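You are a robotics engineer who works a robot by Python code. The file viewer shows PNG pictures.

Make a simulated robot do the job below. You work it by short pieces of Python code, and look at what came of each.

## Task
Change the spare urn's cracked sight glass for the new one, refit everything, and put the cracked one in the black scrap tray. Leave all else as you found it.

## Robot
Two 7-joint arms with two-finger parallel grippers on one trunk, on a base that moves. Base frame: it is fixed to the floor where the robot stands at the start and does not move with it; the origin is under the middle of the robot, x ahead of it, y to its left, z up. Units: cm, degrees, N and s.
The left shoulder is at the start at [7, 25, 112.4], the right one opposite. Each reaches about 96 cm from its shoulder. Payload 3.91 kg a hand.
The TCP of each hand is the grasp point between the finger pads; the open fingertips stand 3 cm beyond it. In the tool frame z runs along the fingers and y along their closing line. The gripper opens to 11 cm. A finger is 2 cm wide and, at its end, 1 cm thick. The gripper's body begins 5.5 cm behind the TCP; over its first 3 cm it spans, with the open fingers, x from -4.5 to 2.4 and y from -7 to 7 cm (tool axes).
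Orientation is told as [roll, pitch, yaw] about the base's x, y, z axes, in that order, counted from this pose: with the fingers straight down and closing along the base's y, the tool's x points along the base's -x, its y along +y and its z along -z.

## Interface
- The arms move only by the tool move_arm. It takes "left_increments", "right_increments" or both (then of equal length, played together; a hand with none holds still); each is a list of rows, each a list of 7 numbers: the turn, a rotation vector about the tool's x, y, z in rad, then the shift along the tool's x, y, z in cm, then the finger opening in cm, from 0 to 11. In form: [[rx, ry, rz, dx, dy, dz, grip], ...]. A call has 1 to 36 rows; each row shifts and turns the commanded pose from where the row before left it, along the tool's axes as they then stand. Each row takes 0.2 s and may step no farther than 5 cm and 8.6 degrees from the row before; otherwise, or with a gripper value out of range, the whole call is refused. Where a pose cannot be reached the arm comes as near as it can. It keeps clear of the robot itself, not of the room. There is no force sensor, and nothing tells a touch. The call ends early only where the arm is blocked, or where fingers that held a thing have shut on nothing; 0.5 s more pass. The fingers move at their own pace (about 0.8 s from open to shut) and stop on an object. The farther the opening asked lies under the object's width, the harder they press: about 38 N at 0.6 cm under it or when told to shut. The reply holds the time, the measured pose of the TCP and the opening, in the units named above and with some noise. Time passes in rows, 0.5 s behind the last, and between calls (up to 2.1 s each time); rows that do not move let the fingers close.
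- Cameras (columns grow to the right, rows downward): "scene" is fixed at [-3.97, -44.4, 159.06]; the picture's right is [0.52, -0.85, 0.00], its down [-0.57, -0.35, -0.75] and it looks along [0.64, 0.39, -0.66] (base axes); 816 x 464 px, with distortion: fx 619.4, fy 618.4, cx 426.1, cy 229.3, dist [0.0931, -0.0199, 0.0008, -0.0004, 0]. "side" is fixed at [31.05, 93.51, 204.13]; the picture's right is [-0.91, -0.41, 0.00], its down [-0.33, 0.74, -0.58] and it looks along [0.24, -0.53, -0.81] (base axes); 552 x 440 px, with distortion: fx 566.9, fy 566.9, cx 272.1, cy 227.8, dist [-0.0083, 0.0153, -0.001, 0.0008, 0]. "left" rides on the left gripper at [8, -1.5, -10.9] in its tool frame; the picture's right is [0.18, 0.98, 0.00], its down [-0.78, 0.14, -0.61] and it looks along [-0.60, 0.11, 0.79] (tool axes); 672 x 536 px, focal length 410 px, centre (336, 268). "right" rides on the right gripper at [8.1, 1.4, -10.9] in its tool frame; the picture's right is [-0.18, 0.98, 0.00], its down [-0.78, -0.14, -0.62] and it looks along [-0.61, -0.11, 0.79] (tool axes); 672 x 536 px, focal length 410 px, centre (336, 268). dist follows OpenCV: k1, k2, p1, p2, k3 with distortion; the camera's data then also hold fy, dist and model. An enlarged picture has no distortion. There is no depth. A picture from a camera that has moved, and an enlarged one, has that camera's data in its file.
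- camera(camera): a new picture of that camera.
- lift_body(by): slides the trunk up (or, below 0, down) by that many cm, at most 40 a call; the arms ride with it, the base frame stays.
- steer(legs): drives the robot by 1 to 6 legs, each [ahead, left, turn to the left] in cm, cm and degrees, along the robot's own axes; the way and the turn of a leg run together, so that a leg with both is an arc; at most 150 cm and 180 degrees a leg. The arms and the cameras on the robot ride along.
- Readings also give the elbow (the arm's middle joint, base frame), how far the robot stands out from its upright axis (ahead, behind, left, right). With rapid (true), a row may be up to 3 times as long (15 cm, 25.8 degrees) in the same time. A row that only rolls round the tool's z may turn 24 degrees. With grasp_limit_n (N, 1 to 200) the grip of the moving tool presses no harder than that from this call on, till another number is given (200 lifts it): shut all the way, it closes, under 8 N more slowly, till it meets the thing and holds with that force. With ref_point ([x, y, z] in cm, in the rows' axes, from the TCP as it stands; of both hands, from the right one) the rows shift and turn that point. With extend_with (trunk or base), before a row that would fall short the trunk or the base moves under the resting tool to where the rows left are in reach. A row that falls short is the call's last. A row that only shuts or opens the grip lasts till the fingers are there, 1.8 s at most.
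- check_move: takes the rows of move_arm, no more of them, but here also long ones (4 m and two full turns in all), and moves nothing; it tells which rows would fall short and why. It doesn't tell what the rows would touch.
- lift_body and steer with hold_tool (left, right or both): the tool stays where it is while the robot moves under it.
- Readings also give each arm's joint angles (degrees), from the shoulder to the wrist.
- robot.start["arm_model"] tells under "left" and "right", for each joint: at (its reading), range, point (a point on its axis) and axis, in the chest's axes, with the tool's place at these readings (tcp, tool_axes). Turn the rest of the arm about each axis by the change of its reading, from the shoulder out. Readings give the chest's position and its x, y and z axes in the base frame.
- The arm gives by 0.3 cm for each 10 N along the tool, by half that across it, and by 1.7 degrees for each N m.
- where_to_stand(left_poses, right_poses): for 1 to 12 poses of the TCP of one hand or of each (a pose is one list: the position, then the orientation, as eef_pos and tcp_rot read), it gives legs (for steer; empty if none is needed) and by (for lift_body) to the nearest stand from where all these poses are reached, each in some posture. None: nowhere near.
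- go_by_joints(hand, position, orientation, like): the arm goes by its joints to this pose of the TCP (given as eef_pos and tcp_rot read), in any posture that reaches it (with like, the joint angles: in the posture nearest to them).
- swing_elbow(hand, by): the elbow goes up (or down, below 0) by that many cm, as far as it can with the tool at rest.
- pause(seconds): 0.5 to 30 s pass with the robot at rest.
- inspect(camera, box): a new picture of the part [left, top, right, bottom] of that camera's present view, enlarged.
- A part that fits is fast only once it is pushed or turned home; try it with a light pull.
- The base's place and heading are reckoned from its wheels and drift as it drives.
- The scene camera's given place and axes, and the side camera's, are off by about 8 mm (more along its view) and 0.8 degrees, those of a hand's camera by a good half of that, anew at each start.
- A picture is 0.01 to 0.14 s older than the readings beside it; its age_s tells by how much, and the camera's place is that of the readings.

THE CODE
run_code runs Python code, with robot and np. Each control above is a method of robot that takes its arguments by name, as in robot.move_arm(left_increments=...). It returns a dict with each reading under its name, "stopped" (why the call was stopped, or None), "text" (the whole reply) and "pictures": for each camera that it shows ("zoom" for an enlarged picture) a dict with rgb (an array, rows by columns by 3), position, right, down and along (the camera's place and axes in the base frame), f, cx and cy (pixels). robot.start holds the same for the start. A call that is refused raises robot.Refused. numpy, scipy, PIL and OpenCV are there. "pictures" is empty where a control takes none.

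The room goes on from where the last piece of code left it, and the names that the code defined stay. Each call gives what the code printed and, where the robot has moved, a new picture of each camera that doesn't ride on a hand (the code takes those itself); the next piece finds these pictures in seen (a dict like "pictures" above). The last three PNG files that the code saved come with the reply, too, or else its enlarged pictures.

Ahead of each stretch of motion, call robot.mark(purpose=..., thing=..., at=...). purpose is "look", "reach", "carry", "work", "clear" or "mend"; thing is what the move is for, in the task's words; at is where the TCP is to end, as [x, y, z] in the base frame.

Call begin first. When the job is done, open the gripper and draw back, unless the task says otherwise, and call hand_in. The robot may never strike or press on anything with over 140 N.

Request:
begin()

```text
The code runs in /workdir/runs/start0.
time: 0.0
left_eef_pos: [56.31, -3.29, 105.51]
left_tcp_rot: [0.2, -0.1, -0.1]
left_gripper_width: 10.99
left_joint angles: [92.8, 11.9, -75.0, 89.2, -87.6, 105.6, -102.0]
left_elbow: [46.71, 31.24, 114.89]
right_eef_pos: [42.01, -44.51, 104.43]
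right_tcp_rot: [0.0, 0.1, 0.0]
right_gripper_width: 11.0
right_joint angles: [47.0, 78.6, -22.8, 121.4, -83.8, 115.0, -140.6]
right_elbow: [14.48, -63.97, 107.92]
trunk travel left (down, up): [-55.9, 38.1]
robot x, y, heading: [-0.04, -0.32, -0.0]
stands out: [60.9, 29.0, 38.4, 72.3]
chest position: [0.41, -0.11, 112.36]
chest axes: [[1.0, 0.0, -0.0035], [0.0, 1.0, 0.0017], [0.0035, -0.0017, 1.0]]
at 0 s; pictures: scene, side
```

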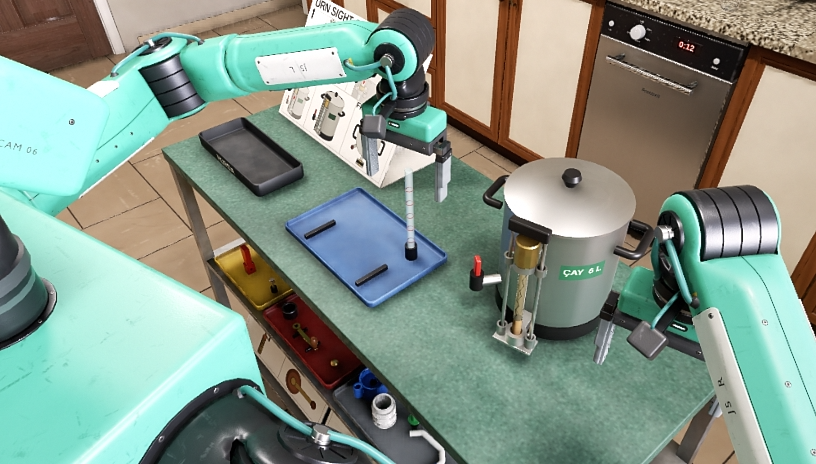

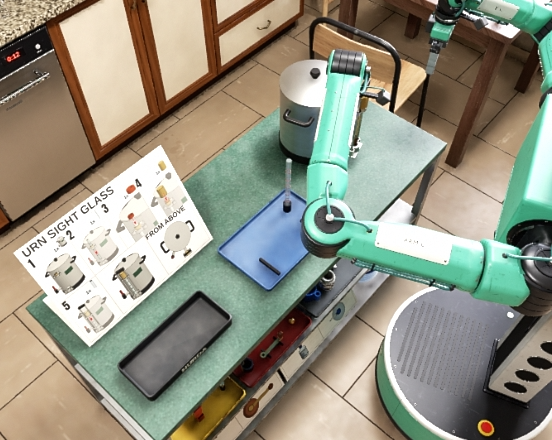

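```python
from PIL import Image
import cv2
print(robot.start.keys())
r=robot.inspect(camera="side", box=[10,140,220,350]); Image.fromarray(r['pictures']['zoom']['rgb']).save('a.png')
r=robot.inspect(camera="scene", box=[460,190,610,370]); Image.fromarray(r['pictures']['zoom']['rgb']).save('b.png')
r=robot.inspect(camera="scene", box=[270,0,460,190]); Image.fromarray(r['pictures']['zoom']['rgb']).save('c.png')
print(r['text'])
print(robot.start['arm_model'])
```

```text
dict_keys(['stopped', 'text', 'time', 'left_eef_pos', 'left_tcp_rot', 'left_gripper_width', 'left_joint angles', 'left_elbow', 'right_eef_pos', 'right_tcp_rot', 'right_gripper_width', 'right_joint angles', 'right_elbow', 'trunk travel left (down, up)', 'robot x, y, heading', 'stands out', 'chest position', 'chest axes', 'pictures', 'arm_model'])
2.44 times; it has an f, cx and cy of its own
{'left': {'at': [92.75, 11.88, -74.95, 89.2, -87.57, 105.57, -102.0], 'range': [[-66.0, 170.0], [-23.0, 147.0], [-147.0, 147.0], [2.0, 144.0], [-164.0, 164.0], [-115.0, 115.0], [-172.0, 172.0]], 'point': [[6.61, 17.63, 0.03], [6.61, 25.19, 0.01], [18.33, 27.67, 0.61], [46.07, 31.54, 2.56], [50.37, 20.83, 5.87], [55.37, -2.86, 12.71], [55.41, -2.87, 7.21]], 'axis': [[0.0, -1.0, 0.0017], [-0.0516, 0.0017, 0.9987], [-0.9773, -0.206, -0.0501], [0.1032, -0.2557, -0.9612], [-0.1988, 0.9416, -0.2718], [0.9781, 0.2081, 0.0056], [-0.0062, 0.0022, 1.0]], 'slides': [False, False, False, False, False, False, False], 'tcp': [55.49, -2.9, -6.29], 'tool_axes': [[-1.0, -0.0002, -0.0062], [-0.0002, 1.0, -0.0022], [0.0062, -0.0022, -1.0]]}, 'right': {'at': [46.98, 78.6, -22.85, 121.39, -83.77, 115.0, -140.58], 'range': [[-66.0, 170.0], [-23.0, 147.0], [-147.0, 147.0], [2.0, 144.0], [-164.0, 164.0], [-115.0, 115.0], [-172.0, 172.0]], 'point':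 [[6.61, -17.25, 0.09], [6.61, -24.81, 0.1], [8.35, -36.57, -1.49], [14.22, -63.87, -4.37], [23.67, -58.63, 0.87], [41.21, -44.12, 11.57], [41.25, -44.14, 6.07]], 'axis': [[0.0, -1.0, 0.0017], [-0.6797, -0.0013, -0.7335], [0.145, -0.9805, -0.1327], [-0.3987, -0.1806, 0.8991], [0.6975, 0.5768, 0.4252], [-0.6352, 0.7724, -0.0059], [0.006, -0.0027, -1.0]], 'slides': [False, False, False, False, False, False, False], 'tcp': [41.33, -44.17, -7.43], 'tool_axes': [[-1.0, -0.0002, -0.006], [-0.0001, 1.0, -0.0027], [0.006, -0.0027, -1.0]]}}
at 0 s; pictures: a.png, b.png, c.png
```

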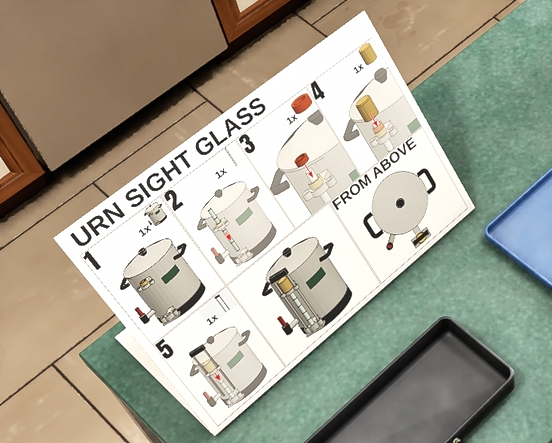

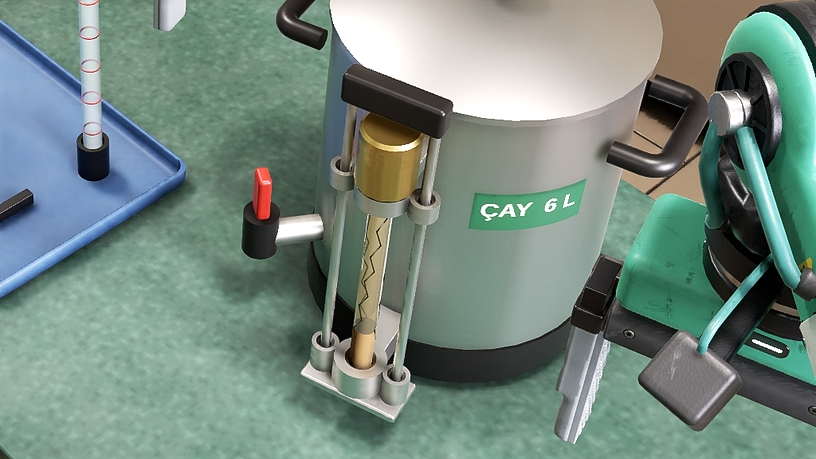

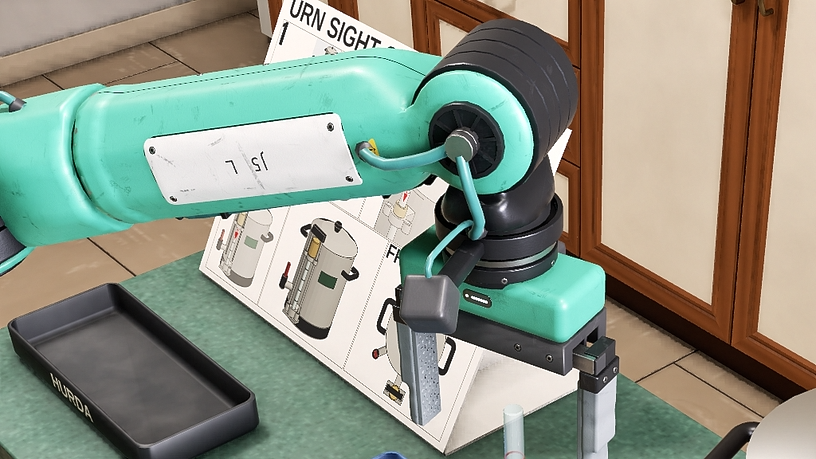

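```python
def zoom(cam,box,fn=None,scale=1):
    r=robot.inspect(camera=cam, box=box); p=r['pictures']['zoom']
    if fn:
        im=Image.fromarray(p['rgb'])
        if scale!=1: im=im.resize((int(im.width*scale),int(im.height*scale)),Image.LANCZOS)
        im.save(fn)
    return p
zoom('side',[105,150,197,242],'a.png',2)
zoom('side',[35,210,127,302],'b.png',2)
zoom('side',[65,245,165,345],'c.png',2)
```

```text
at 0 s; pictures: a.png, b.png, c.png
```

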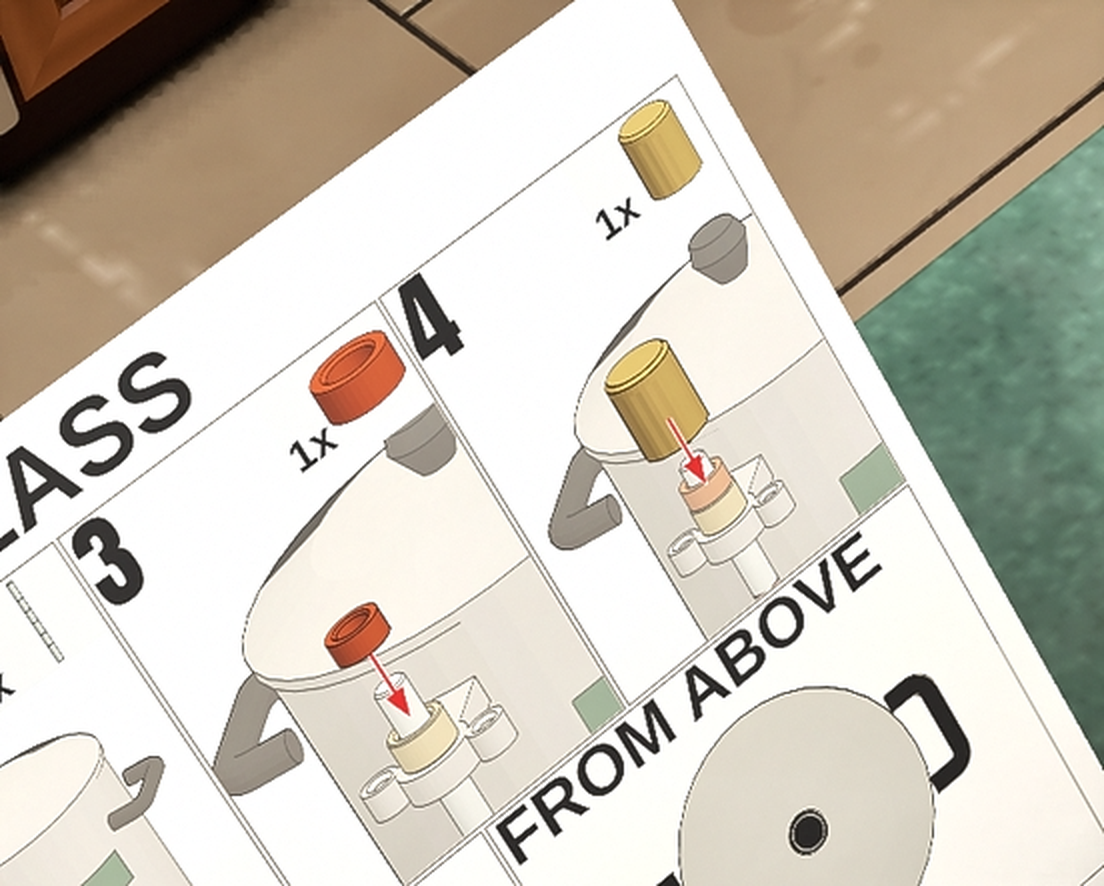

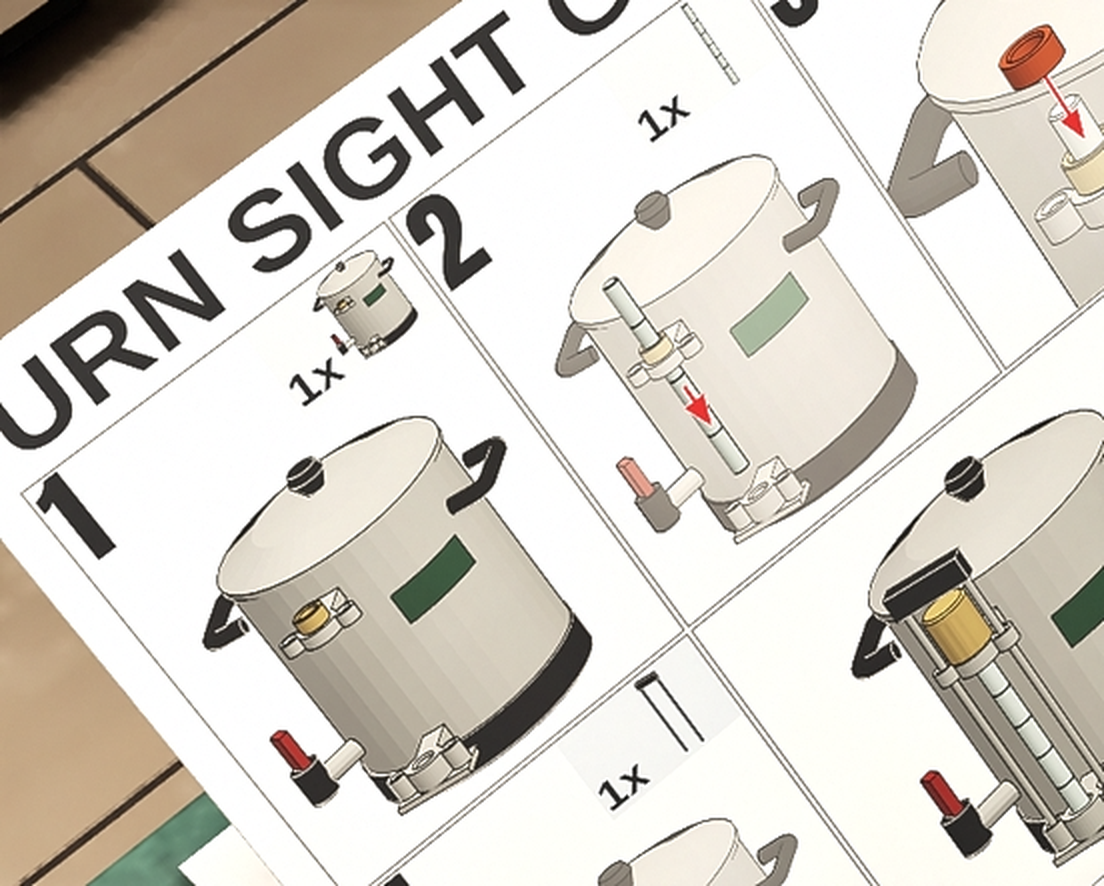

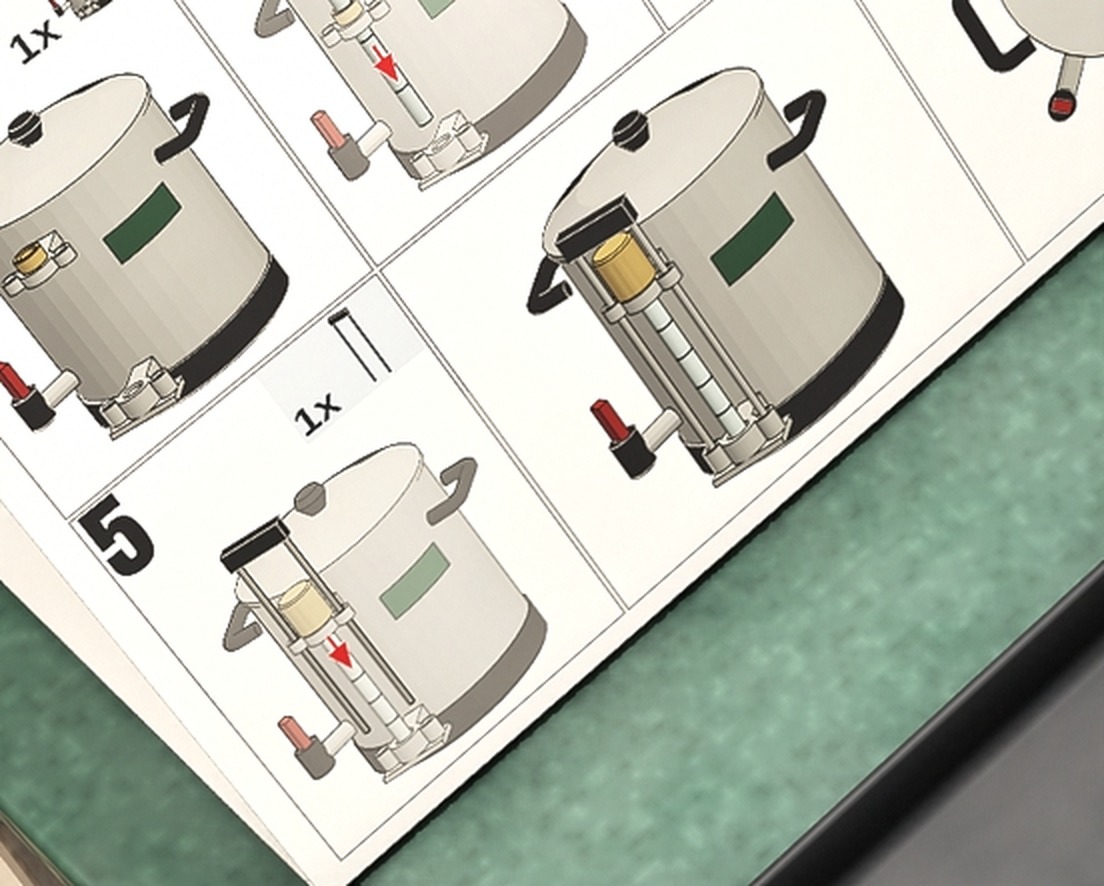

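```python
def cam(c,fn=None,scale=1):
    r=robot.camera(camera=c); p=r['pictures'][c]
    if fn:
        im=Image.fromarray(p['rgb'])
        if scale!=1: im=im.resize((int(im.width*scale),int(im.height*scale)),Image.LANCZOS)
        im.save(fn)
    return p
L0=cam('left','a.png'); R0=cam('right','b.png')
for p in (L0,R0): print({k:v for k,v in p.items() if k!='rgb'})
Sz=zoom('scene',[465,210,601,287],'c.png')
print({k:v for k,v in Sz.items() if k!='rgb'})
for k,p in robot.start['pictures'].items(): print(k,{k:v for k,v in p.items() if k!='rgb'})
```

```text
{'position': array([ 48.16,  -4.69, 116.53]), 'right': array([-0.1788,  0.9839,  0.0015]), 'down': array([0.7769, 0.1403, 0.6138]), 'along': array([ 0.6037,  0.111 , -0.7895]), 'f': 409.8, 'cx': 336.0, 'cy': 268.0, 'age_s': 0.028}
{'position': array([ 34.06, -43.11, 115.27]), 'right': array([ 1.784e-01,  9.839e-01, -3.000e-04]), 'down': array([ 0.7751, -0.1404,  0.6159]), 'along': array([ 0.606 , -0.1102, -0.7878]), 'f': 409.8, 'cx': 336.0, 'cy': 268.0, 'age_s': 0.02}
{'position': array([ -3.97, -44.4 , 159.06]), 'right': array([ 0.5215, -0.8533,  0.    ]), 'down': array([-0.5655, -0.3457, -0.7488]), 'along': array([ 0.6389,  0.3905, -0.6628]), 'f': 3691.6, 'cx': -225.5, 'cy': 114.9, 'age_s': 0.048}
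scene {'position': array([ -3.97, -44.4 , 159.06]), 'right': array([ 0.5215, -0.8533,  0.    ]), 'down': array([-0.5655, -0.3457, -0.7488]), 'along': array([ 0.6389,  0.3905, -0.6628]), 'f': 619.4, 'cx': 426.1, 'cy': 229.3, 'fy': 618.4, 'dist': array([ 0.0931, -0.0199,  0.0008, -0.0004,  0.    ]), 'model': 'radial', 'age_s': 0.048}
right {'position': array([ 34.06, -43.11, 115.27]), 'right': array([ 1.784e-01,  9.839e-01, -3.000e-04]), 'down': array([ 0.7751, -0.1404,  0.6159]), 'along': array([ 0.606 , -0.1102, -0.7878]), 'f': 409.8, 'cx': 336.0, 'cy': 268.0, 'age_s': 0.02}
left {'position': array([ 48.16,  -4.69, 116.53]), 'right': array([-0.1788,  0.9839,  0.0015]), 'down': array([0.7769, 0.1403, 0.6138]), 'along': array([ 0.6037,  0.111 , -0.7895]), 'f': 409.8, 'cx': 336.0, 'cy': 268.0, 'age_s': 0.028}
side {'position': array([ 31.05,  93.51, 204.13]), 'right': array([-0.9129, -0.4081,  0.    ]), 'down': array([-0.332 ,  0.7426, -0.5817]), 'along': array([ 0.2374, -0.531 , -0.8134]), 'f': 566.9, 'cx': 272.1, 'cy': 227.8, 'fy': 566.9, 'dist': array([-0.0083,  0.0153, -0.001 ,  0.0008,  0.    ]), 'model': 'radial', 'age_s': 0.019}
at 0 s; pictures: a.png, b.png, c.png
```

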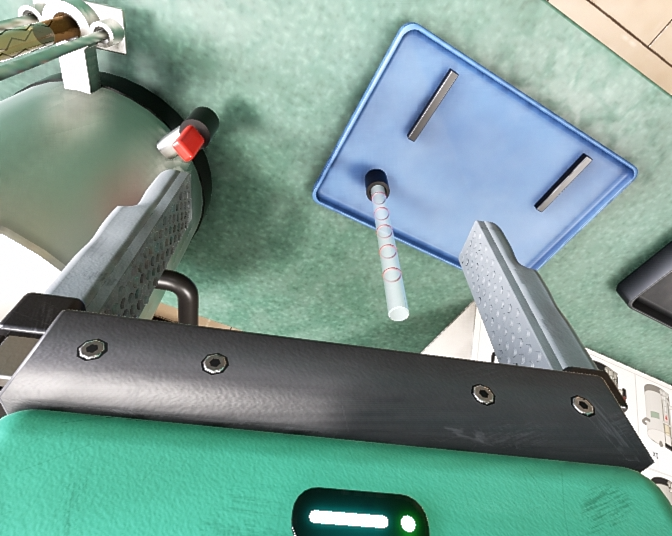

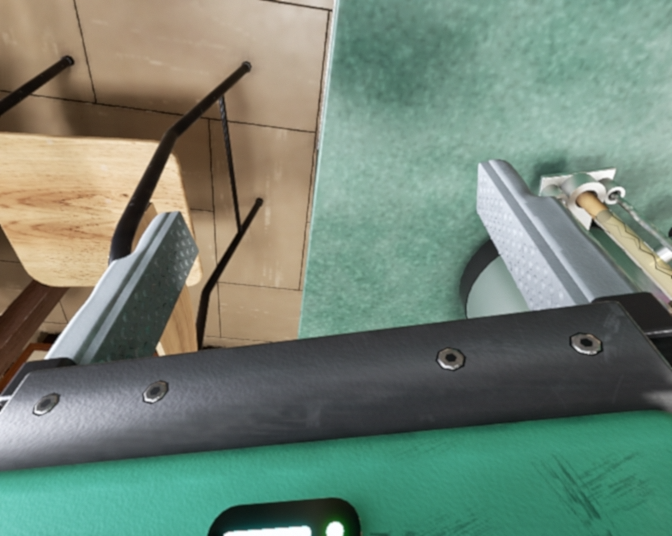

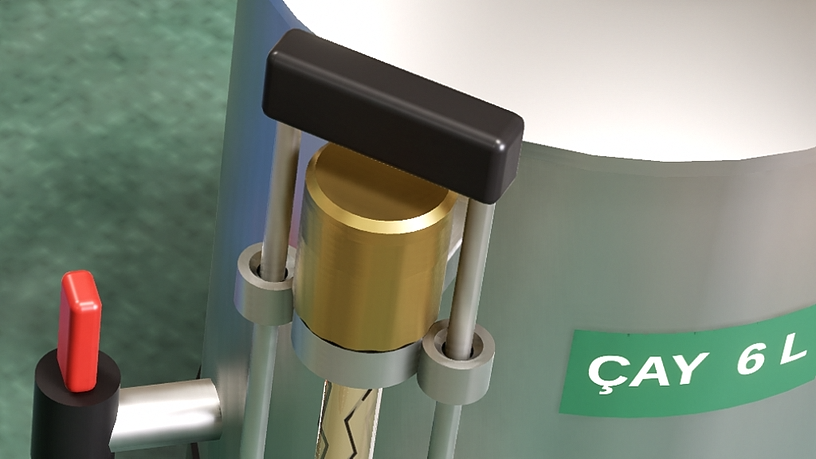

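```python
from scipy.spatial.transform import Rotation as Rot
from scipy.optimize import least_squares
np.set_printoptions(precision=3,suppress=True,linewidth=150)
def ray(p,u,v):
    if 'dist' in p:
        K=np.array([[p['f'],0,p['cx']],[0,p['fy'],p['cy']],[0,0,1]])
        x,y=cv2.undistortPoints(np.array([[[u,v]]],float),K,np.array(p['dist'])).ravel()
    else: x,y=(u-p['cx'])/p['f'],(v-p['cy'])/p['f']
    d=x*p['right']+y*p['down']+p['along']
    return np.array(p['position'],float),d/np.linalg.norm(d)
def proj(p,X):
    X=np.atleast_2d(X)-p['position']
    c=np.stack([X@p['right'],X@p['down'],X@p['along']],1)
    if 'dist' in p:
        K=np.array([[p['f'],0,p['cx']],[0,p['fy'],p['cy']],[0,0,1]])
        return cv2.projectPoints(c,np.zeros(3),np.zeros(3),K,np.array(p['dist']))[0].reshape(-1,2)
    return np.stack([p['cx']+p['f']*c[:,0]/c[:,2],p['cy']+p['f']*c[:,1]/c[:,2]],1)
def atz(p,u,v,z):
    o,d=ray(p,u,v); return o+d*(z-o[2])/d[2]
def tri(*obs):
    A=np.zeros((3,3));b=np.zeros(3);rs=[]
    for p,u,v in obs:
        o,d=ray(p,u,v);M=np.eye(3)-np.outer(d,d);A+=M;b+=M@o;rs.append((o,M))
    X=np.linalg.solve(A,b)
    return X,np.array([np.linalg.norm(M@(X-o)) for o,M in rs])
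S0=robot.start['pictures']['scene'];D0=robot.start['pictures']['side']
Sz2=zoom('scene',[450,285,586,362],'a.png')
Dz1=zoom('side',[305,85,397,177],'b.png',2)
Dz2=zoom('side',[215,150,335,300],'c.png',2)
```

```text
at 0 s; pictures: a.png, b.png, c.png
```

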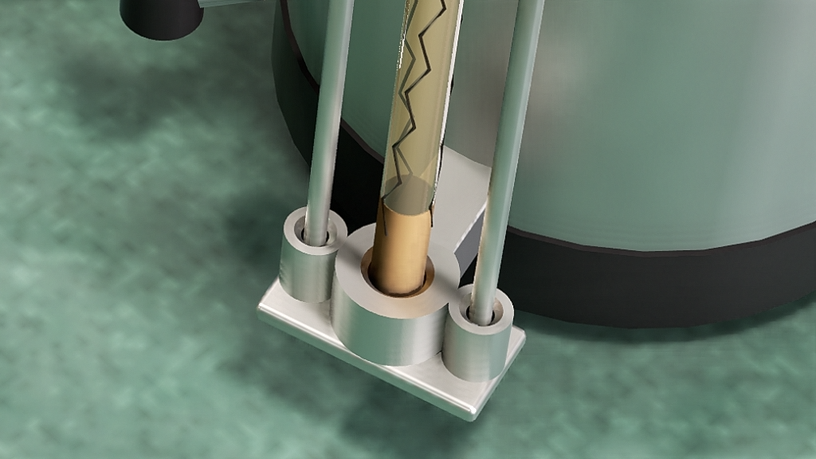

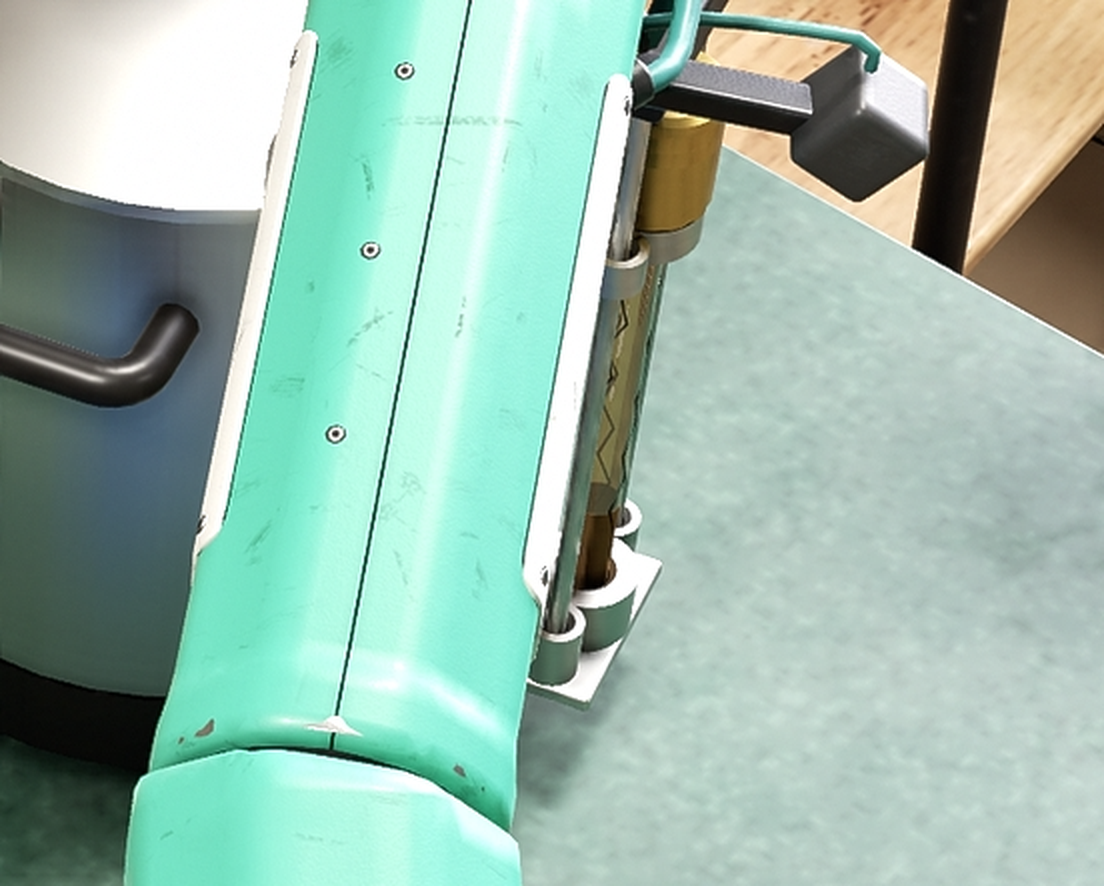

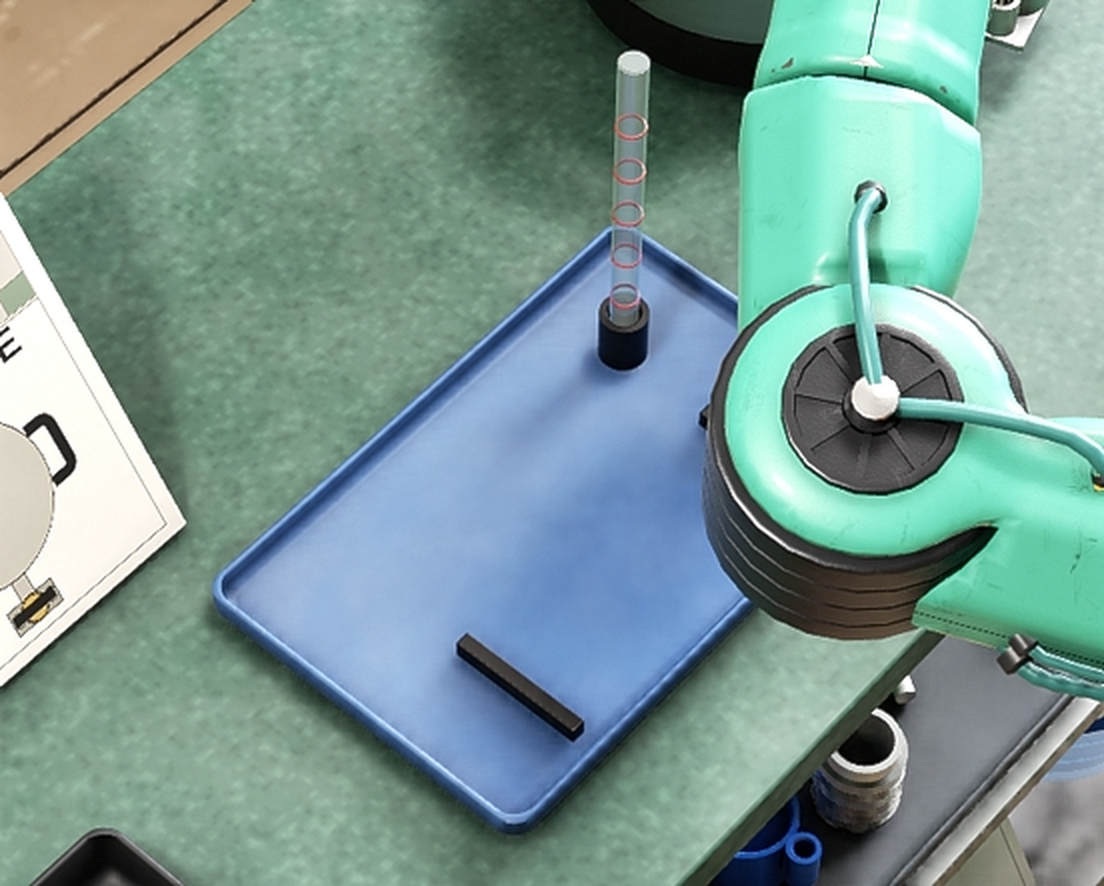

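```python
Lz1=zoom('left',[0,0,150,120],'a.png')
Rz1=zoom('right',[522,160,672,310],'b.png')
Lz2=zoom('left',[290,160,490,330],'c.png')
```

```text
at 0 s; pictures: a.png, b.png, c.png
```

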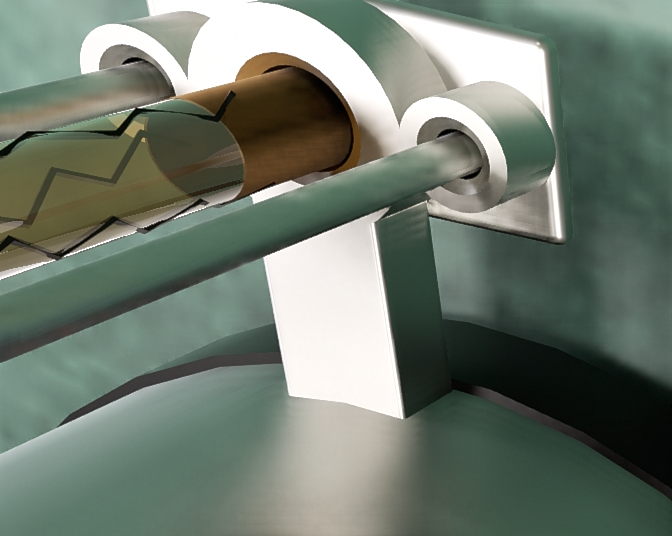

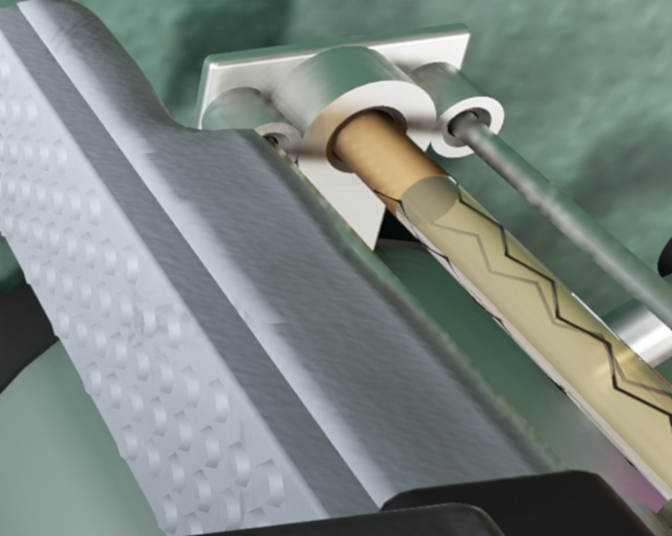

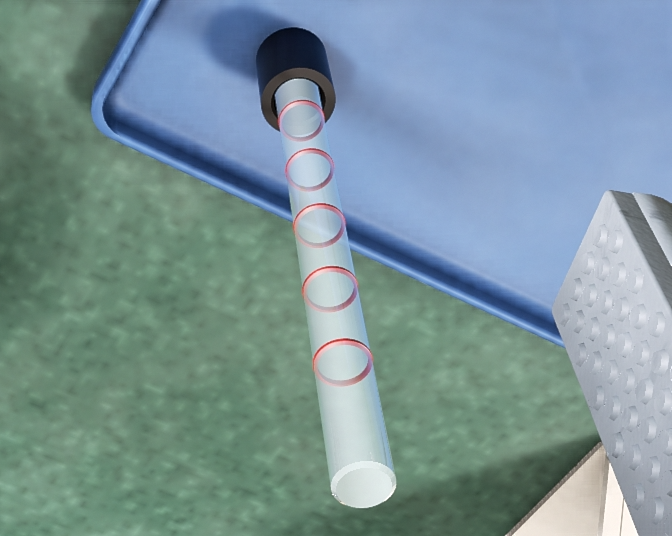

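```python
Sz3=zoom('scene',[230,160,500,312],'a.png',1.5)
Lz3=zoom('left',[380,10,660,233],'b.png',1.5)
Dz3=zoom('side',[105,280,245,410],'c.png',2)
```

```text
at 0 s; pictures: a.png, b.png, c.png
```

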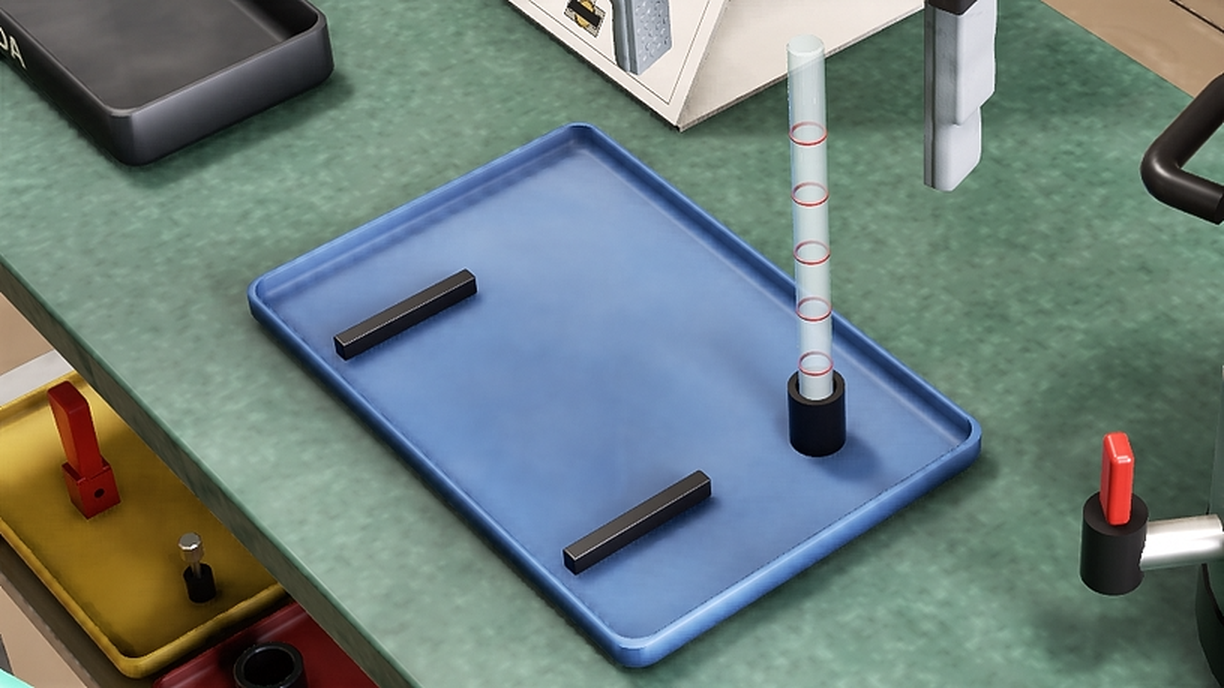

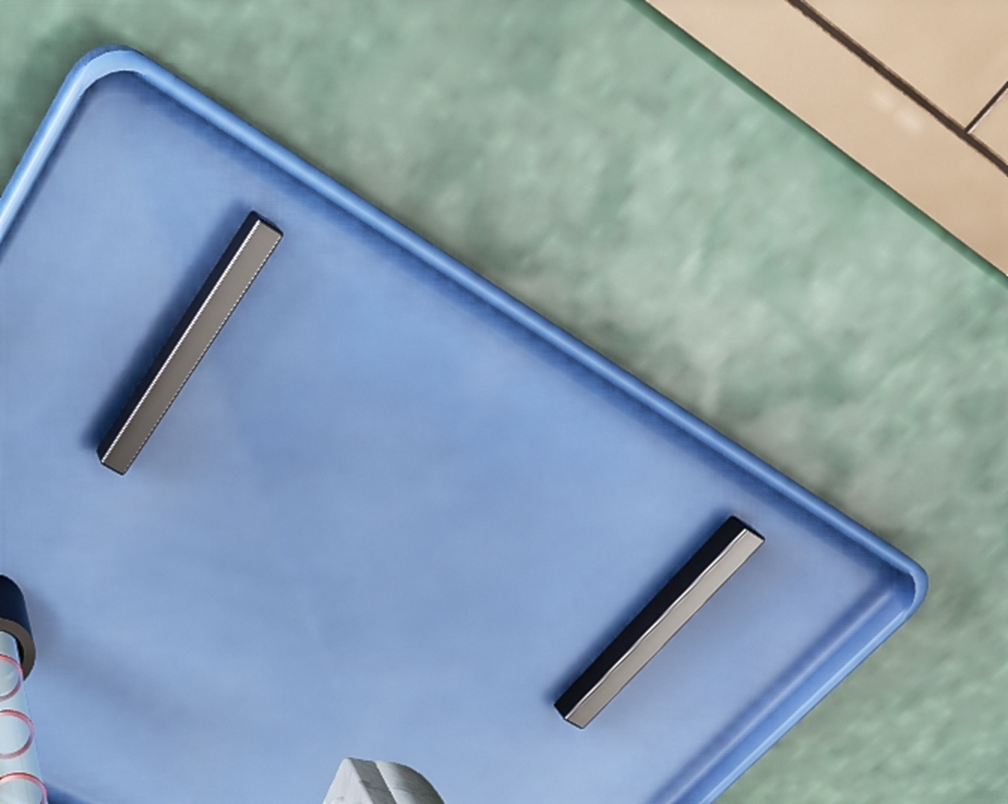

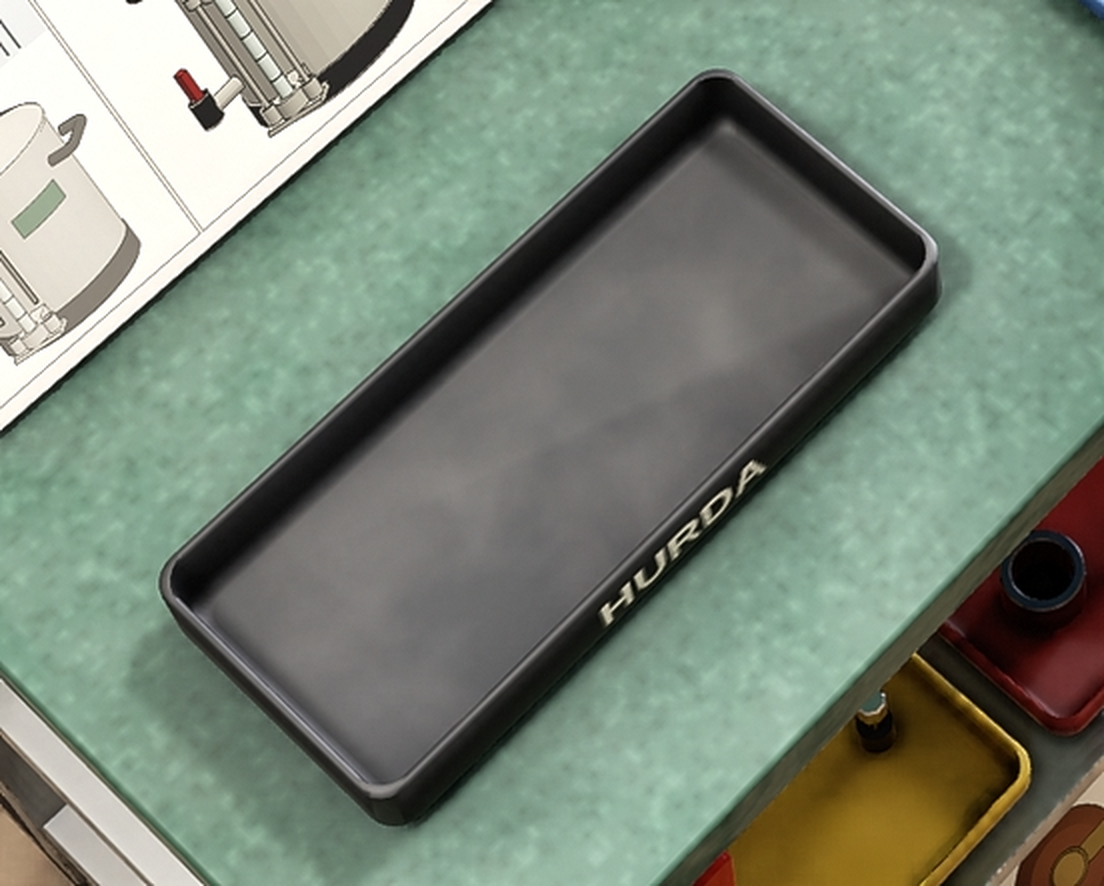

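```python
for p in (S0,Sz,Sz2,Sz3): p['cam']='scene'
for p in (D0,Dz1,Dz2,Dz3): p['cam']='side'
for p in (L0,Lz1,Lz2,Lz3): p['cam']='left'
for p in (R0,Rz1): p['cam']='right'
OBS=[]
def ob(name,p,u,v,s=1): OBS.append((name,p,u/s,v/s))
for n,a,b,c in [('ntop',(805,45),(633,63),(363,485)),('r1',(808,133),(631,126),(343,362)),('r2',(810,194),(629.5,171),(330,289)),('r3',(812,252),(628,214),(319,225)),('r4',(814,309),(626.5,256),(309.5,169)),('r5',(815.5,363),(625,297),(301.5,120))]:
    ob(n,Sz3,*a,1.5);ob(n,Dz2,*b,2);ob(n,Lz2,*c)
ob('A1',Sz3,568,554,1.5);ob('A2',Sz3,705,475,1.5);ob('A1',Lz3,271,228,1.5);ob('A2',Lz3,113,467,1.5)
ob('B1',Sz3,340,340,1.5);ob('B2',Sz3,471,273,1.5);ob('B1',Lz3,755,534,1.5);ob('B2',Lz3,574,723,1.5);ob('B1',Dz2,577,724,2);ob('B2',Dz2,463,640,2)
ob('pFL',Sz2,258,307);ob('pFL',Dz1,586,705,2);ob('pFL',Lz1,548,38);ob('pFL',Rz1,470,30)
ob('pFR',Sz2,473,415);ob('pFR',Dz1,661,562,2);ob('pFR',Rz1,207,62)
ob('sL',Sz2,315,231);ob('sL',Lz1,453,154);ob('sL',Rz1,468,126);ob('sL',Dz1,556,624,2)
ob('sR',Sz2,481,309);ob('sR',Lz1,135,72)
ob('sG',Sz2,398,270);ob('sG',Lz1,296,114);ob('sG',Rz1,368,139)
CAMS=['scene','side','left','right']
COR={c:np.zeros(6) for c in CAMS}
def cor(p,C=None):
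    c=(C or COR)[p['cam']]
    A=np.stack([p['right'],p['down'],p['along']],1)
    U,_,Vt=np.linalg.svd(A);A=U@Vt
    B=A@Rot.from_rotvec(np.radians(c[3:])).as_matrix()
    q=dict(p);q['position']=p['position']+A@c[:3];q['right'],q['down'],q['along']=B.T
    return q
def BA(extra=None,verbose=True):
    global COR,PT
    names=sorted({o[0] for o in OBS})
    X0=[tri(*[(cor(p),u,v) for n,p,u,v in OBS if n==m])[0] for m in names]
    def unpack(x): return {c:x[6*i:6*i+6] for i,c in enumerate(CAMS)},dict(zip(names,x[24:].reshape(-1,3)))
    def res(x):
        C,P=unpack(x);r=[]
        for n,p,u,v in OBS:
            q=cor(p,C);d=np.linalg.norm(P[n]-q['position'])
            r+=list((proj(q,P[n])[0]-[u,v])*d/p['f']/0.04)
        for c in CAMS:
            s=np.array([.5,.5,.9,.5,.5,.5]) if c in('scene','side') else np.array([.28,.28,.4,.28,.28,.28])
            r+=list(C[c]/s)
        if extra: r+=list(extra(C,P))
        return np.array(r)
    s=least_squares(res,np.r_[np.concatenate([COR[c] for c in CAMS]),np.ravel(X0)],loss='soft_l1',f_scale=2)
    COR,PT=unpack(s.x)
    if verbose:
        for c in CAMS: print(c,COR[c])
        r=res(s.x)
        for m in names: print(m,PT[m],[(o[1]['cam'],round(float(np.hypot(*r[2*i:2*i+2])*.04),2)) for i,o in enumerate(OBS) if o[0]==m])
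BA(lambda C,P:[(P['A1'][2]-P[k][2])/.03 for k in('A2','B1','B2')]+[(P['sL'][2]-P['sR'][2])/.02,(P['pFL'][2]-P['pFR'][2])/.02])
```

```text
scene [-0.154  0.188 -0.676 -0.258 -0.233  0.275]
side [ 0.124 -0.006 -0.081 -0.154  0.097  0.367]
left [-0.131 -0.006 -0.019 -0.066 -0.121 -0.1  ]
right [ 0.171  0.069  0.132 -0.014  0.087 -0.002]
A1 [54.868  7.183 77.078] [('scene', 0.06), ('left', 0.05)]
A2 [61.39   5.044 77.078] [('scene', 0.01), ('left', 0.01)]
B1 [60.028 23.305 77.093] [('scene', 0.02), ('left', 0.04), ('side', 0.05)]
B2 [66.545 21.23  77.064] [('scene', 0.04), ('left', 0.0), ('side', 0.06)]
ntop [66.458  2.77  96.702] [('scene', 0.01), ('side', 0.01), ('left', 0.02)]
pFL [ 54.683 -20.306  79.618] [('scene', 0.04), ('side', 0.01), ('left', 0.05), ('right', 0.03)]
pFR [ 54.451 -26.877  79.621] [('scene', 0.07), ('side', 0.06), ('right', 0.04)]
r1 [66.448  2.759 92.551] [('scene', 0.02), ('side', 0.02), ('left', 0.01)]
r2 [66.463  2.761 89.512] [('scene', 0.02), ('side', 0.01), ('left', 0.02)]
r3 [66.469  2.76  86.5  ] [('scene', 0.01), ('side', 0.0), ('left', 0.01)]
r4 [66.479  2.76  83.45 ] [('scene', 0.01), ('side', 0.01), ('left', 0.01)]
r5 [66.489  2.781 80.424] [('scene', 0.01), ('side', 0.02), ('left', 0.01)]
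sG [ 56.115 -23.593  81.822] [('scene', 0.04), ('left', 0.01), ('right', 0.02)]
sL [ 56.217 -21.126  81.797] [('scene', 0.03), ('left', 0.06), ('right', 0.01), ('side', 0.04)]
sR [ 55.984 -26.061  81.802] [('scene', 0.07), ('left', 0.03)]
at 0 s; pictures: none, as the robot has not moved
```

```python
def onaxis(p,u,v,xy):
    o,d=ray(cor(p),u,v); t=np.dot(np.array(xy)-o[:2],d[:2])/np.dot(d[:2],d[:2]); X=o+t*d
    return X,np.linalg.norm(X[:2]-xy)
G=PT['sG'][:2]
print('cap top',onaxis(Sz,381,180,G))
print('upL',onaxis(Sz,272,267,PT['sL'][:2]),'upR',onaxis(Sz,458,346,PT['sR'][:2]))
print('bar top centre',onaxis(Sz,396,89,G))
print('cap bottom centre',onaxis(Sz,366,298,G))
d=np.linalg.norm(np.r_[G,100]-cor(Sz)['position']); print('cm/px',d/Sz['f'], (np.r_[G,100]-cor(Sz)['position'])@cor(Sz)['along']/Sz['f'])
for z in (103,104,105):
    print(z,[atz(cor(Sz),u,v,z) for u,v in [(268,55),(295,27),(526,118),(503,150)]])
print('holder bottom',onaxis(Sz3,817/1.5,437/1.5,PT['r5'][:2]),'top',onaxis(Sz3,816/1.5,385/1.5,PT['r5'][:2]))
Sz4=zoom('scene',[180,100,330,205],'a.png');Sz4['cam']='scene'
Sz5=zoom('scene',[460,140,680,350],'b.png',1.5);Sz5['cam']='scene'
Dz4=zoom('side',[260,40,400,180],'c.png',2);Dz4['cam']='side'
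```

```text
cap top (array([ 56.101, -23.551, 101.2  ]), np.float64(0.04402163238616698))
upL (array([ 56.205, -21.095,  97.079]), np.float64(0.03325656062020765)) upR (array([ 55.978, -26.043,  97.147]), np.float64(0.0192398569555247))
bar top centre (array([ 56.117, -23.598, 104.017]), np.float64(0.004862872835020633))
cap bottom centre (array([ 56.113, -23.586,  97.373]), np.float64(0.007062774152480589))
cm/px 0.023693723252189047 0.023374860254784226
103 [array([ 56.797, -20.162, 103.   ]), array([ 58.035, -20.266, 103.   ]), array([ 57.84 , -26.169, 103.   ]), array([ 56.56 , -26.149, 103.   ])]
104 [array([ 55.708, -20.595, 104.   ]), array([ 56.924, -20.698, 104.   ]), array([ 56.732, -26.496, 104.   ]), array([ 55.475, -26.477, 104.   ])]
105 [array([ 54.619, -21.029, 105.   ]), array([ 55.813, -21.129, 105.   ]), array([ 55.625, -26.823, 105.   ]), array([ 54.391, -26.804, 105.   ])]
holder bottom (array([66.474,  2.804, 76.151]), np.float64(0.027491824538786066)) top (array([66.488,  2.782, 79.175]), np.float64(0.001565443292034825))
at 0 s; pictures: a.png, b.png, c.png
```

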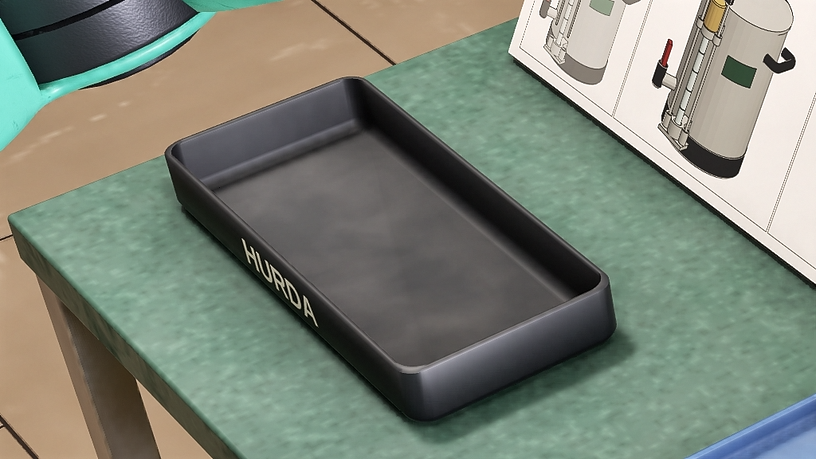

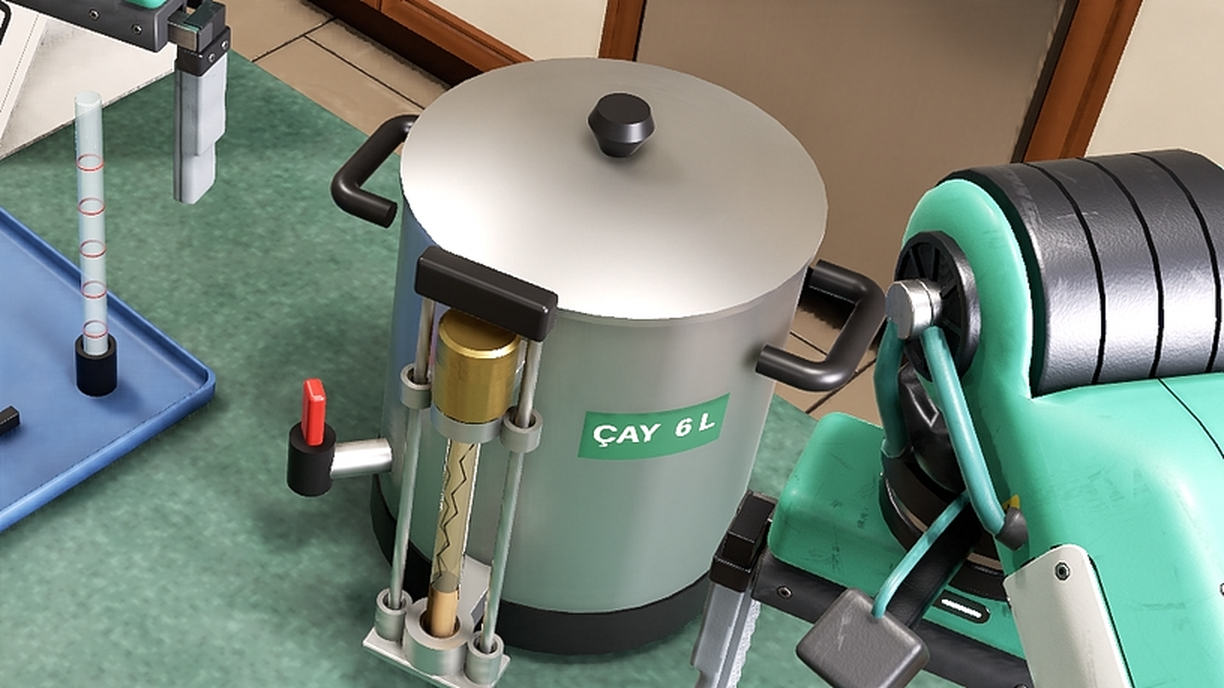

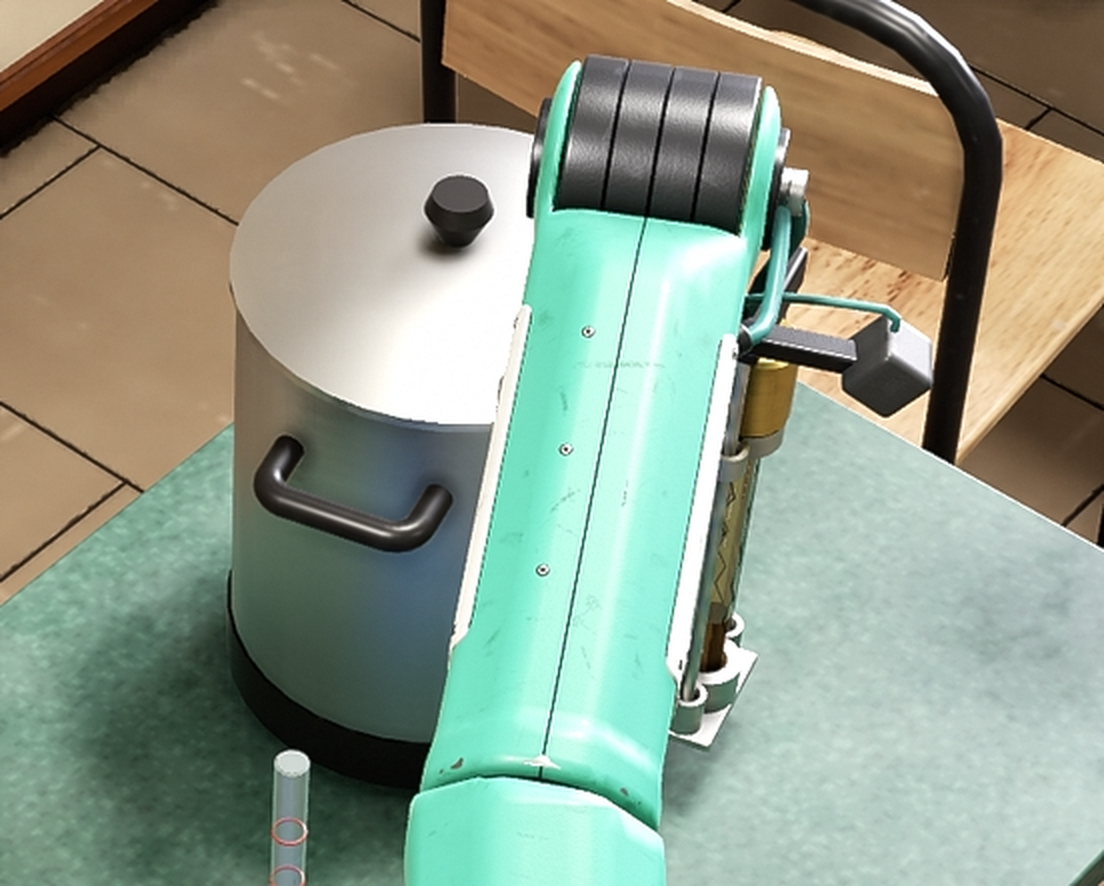

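```python
knob=tri((cor(Sz5),622/1.5,108/1.5),(cor(Dz4),461/2,194/2));print('knob',knob)
for z in (99,100,101,102):
    P=np.array([atz(cor(Sz5),u/1.5,v/1.5,z) for u,v in [(401,175),(650,320),(828,210),(580,57),(780,285)]]+[atz(cor(Dz4),u/2,v/2,z) for u,v in [(230,268),(450,424),(440,124)]])
    print(z,np.linalg.norm(P[:,:2]-knob[0][:2],axis=1))
for a,b in [((168,150),(380,795)),((354,77),(163,585)),((607,280),(715,72)),((410,372),(935,248))]:
    print('scrap',tri((cor(Sz4),*a),(cor(Dz3),b[0]/2,b[1]/2)))
for a in [(252,290),(578,125),(980,428),(635,648)]: print('blue',atz(cor(Sz3),a[0]/1.5,a[1]/1.5,77.1))
print('tap',tri((cor(Sz5),313/1.5,388/1.5),(cor(L0),187,141)))
print('card',tri((cor(Sz3),680/1.5,128/1.5),(cor(Dz2),186/2,523/2)), tri((cor(S0),279,111),(cor(D0),88,346)))
def circ(c,r,n=48):
    t=np.linspace(0,2*np.pi,n);return np.array(c)+np.stack([r*np.cos(t),r*np.sin(t),0*t],1)
def overlay(p,curves,fn,scale=1.5):
    im=cv2.resize(p['rgb'],None,fx=scale,fy=scale,interpolation=cv2.INTER_CUBIC).copy()
    for c in curves:
        uv=proj(cor(p),c)*scale
        cv2.polylines(im,[np.round(uv*16).astype(np.int32)],False,(255,0,255),1,cv2.LINE_AA,4)
    Image.fromarray(im).save(fn)
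def box(c,h,yaw):
    R=Rot.from_euler('z',yaw,degrees=True).as_matrix()
    s=np.array([[-1,-1,1],[1,-1,1],[1,1,1],[-1,1,1],[-1,-1,1],[-1,-1,-1],[-1,1,-1],[-1,1,1],[-1,1,-1],[1,1,-1],[1,1,1],[1,1,-1],[1,-1,-1],[1,-1,1],[1,-1,-1],[-1,-1,-1]])
    return np.array(c)+(s*h)@R.T
overlay(Sz,[circ([*G,101.0],1.75),circ([*G,97.2],1.75),circ([*PT['sL'][:2],97.1],.8),circ([*PT['sR'][:2],97.1],.8),circ([*PT['sR'][:2],97.1],.3),box([*G,103.2],[.8,3.15,.8],-2.4)],'a.png')
overlay(Sz2,[circ([*G,81.8],1.7),circ([*G,81.8],.7),circ(PT['sL'],.8),circ(PT['sR'],.8),box([*G,79.4],[1.6,3.4,.2],-2.4)],'b.png')
```

```text
knob (array([ 69.997, -23.954, 104.025]), array([0.005, 0.005]))
99 [ 9.609  8.76  10.194 11.146  9.299  9.884  8.742 11.055]
100 [9.686 9.836 9.907 9.717 9.816 9.823 9.835 9.781]
101 [ 9.926 10.927  9.79   8.3   10.45   9.905 10.928  8.509]
102 [10.319 12.027  9.85   6.901 11.181 10.125 12.021  7.241]
scrap (array([73.459, 65.64 , 78.859]), array([0.021, 0.021]))
scrap (array([84.069, 62.304, 78.805]), array([0.045, 0.045]))
scrap (array([76.067, 37.286, 79.12 ]), array([0.029, 0.029]))
scrap (array([65.361, 40.533, 79.152]), array([0.05, 0.05]))
blue [60.592 28.825 77.1  ]
blue [77.73  23.421 77.1  ]
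blue [69.657 -3.318 77.1  ]
blue [52.121  2.025 77.1  ]
tap (array([ 60.894, -13.488,  88.307]), array([0.357, 0.357]))
card (array([81.224, 19.994, 75.976]), array([0.021, 0.021])) (array([94.386, 60.34 , 76.045]), array([0.183, 0.183]))
at 0 s; pictures: a.png, b.png
```

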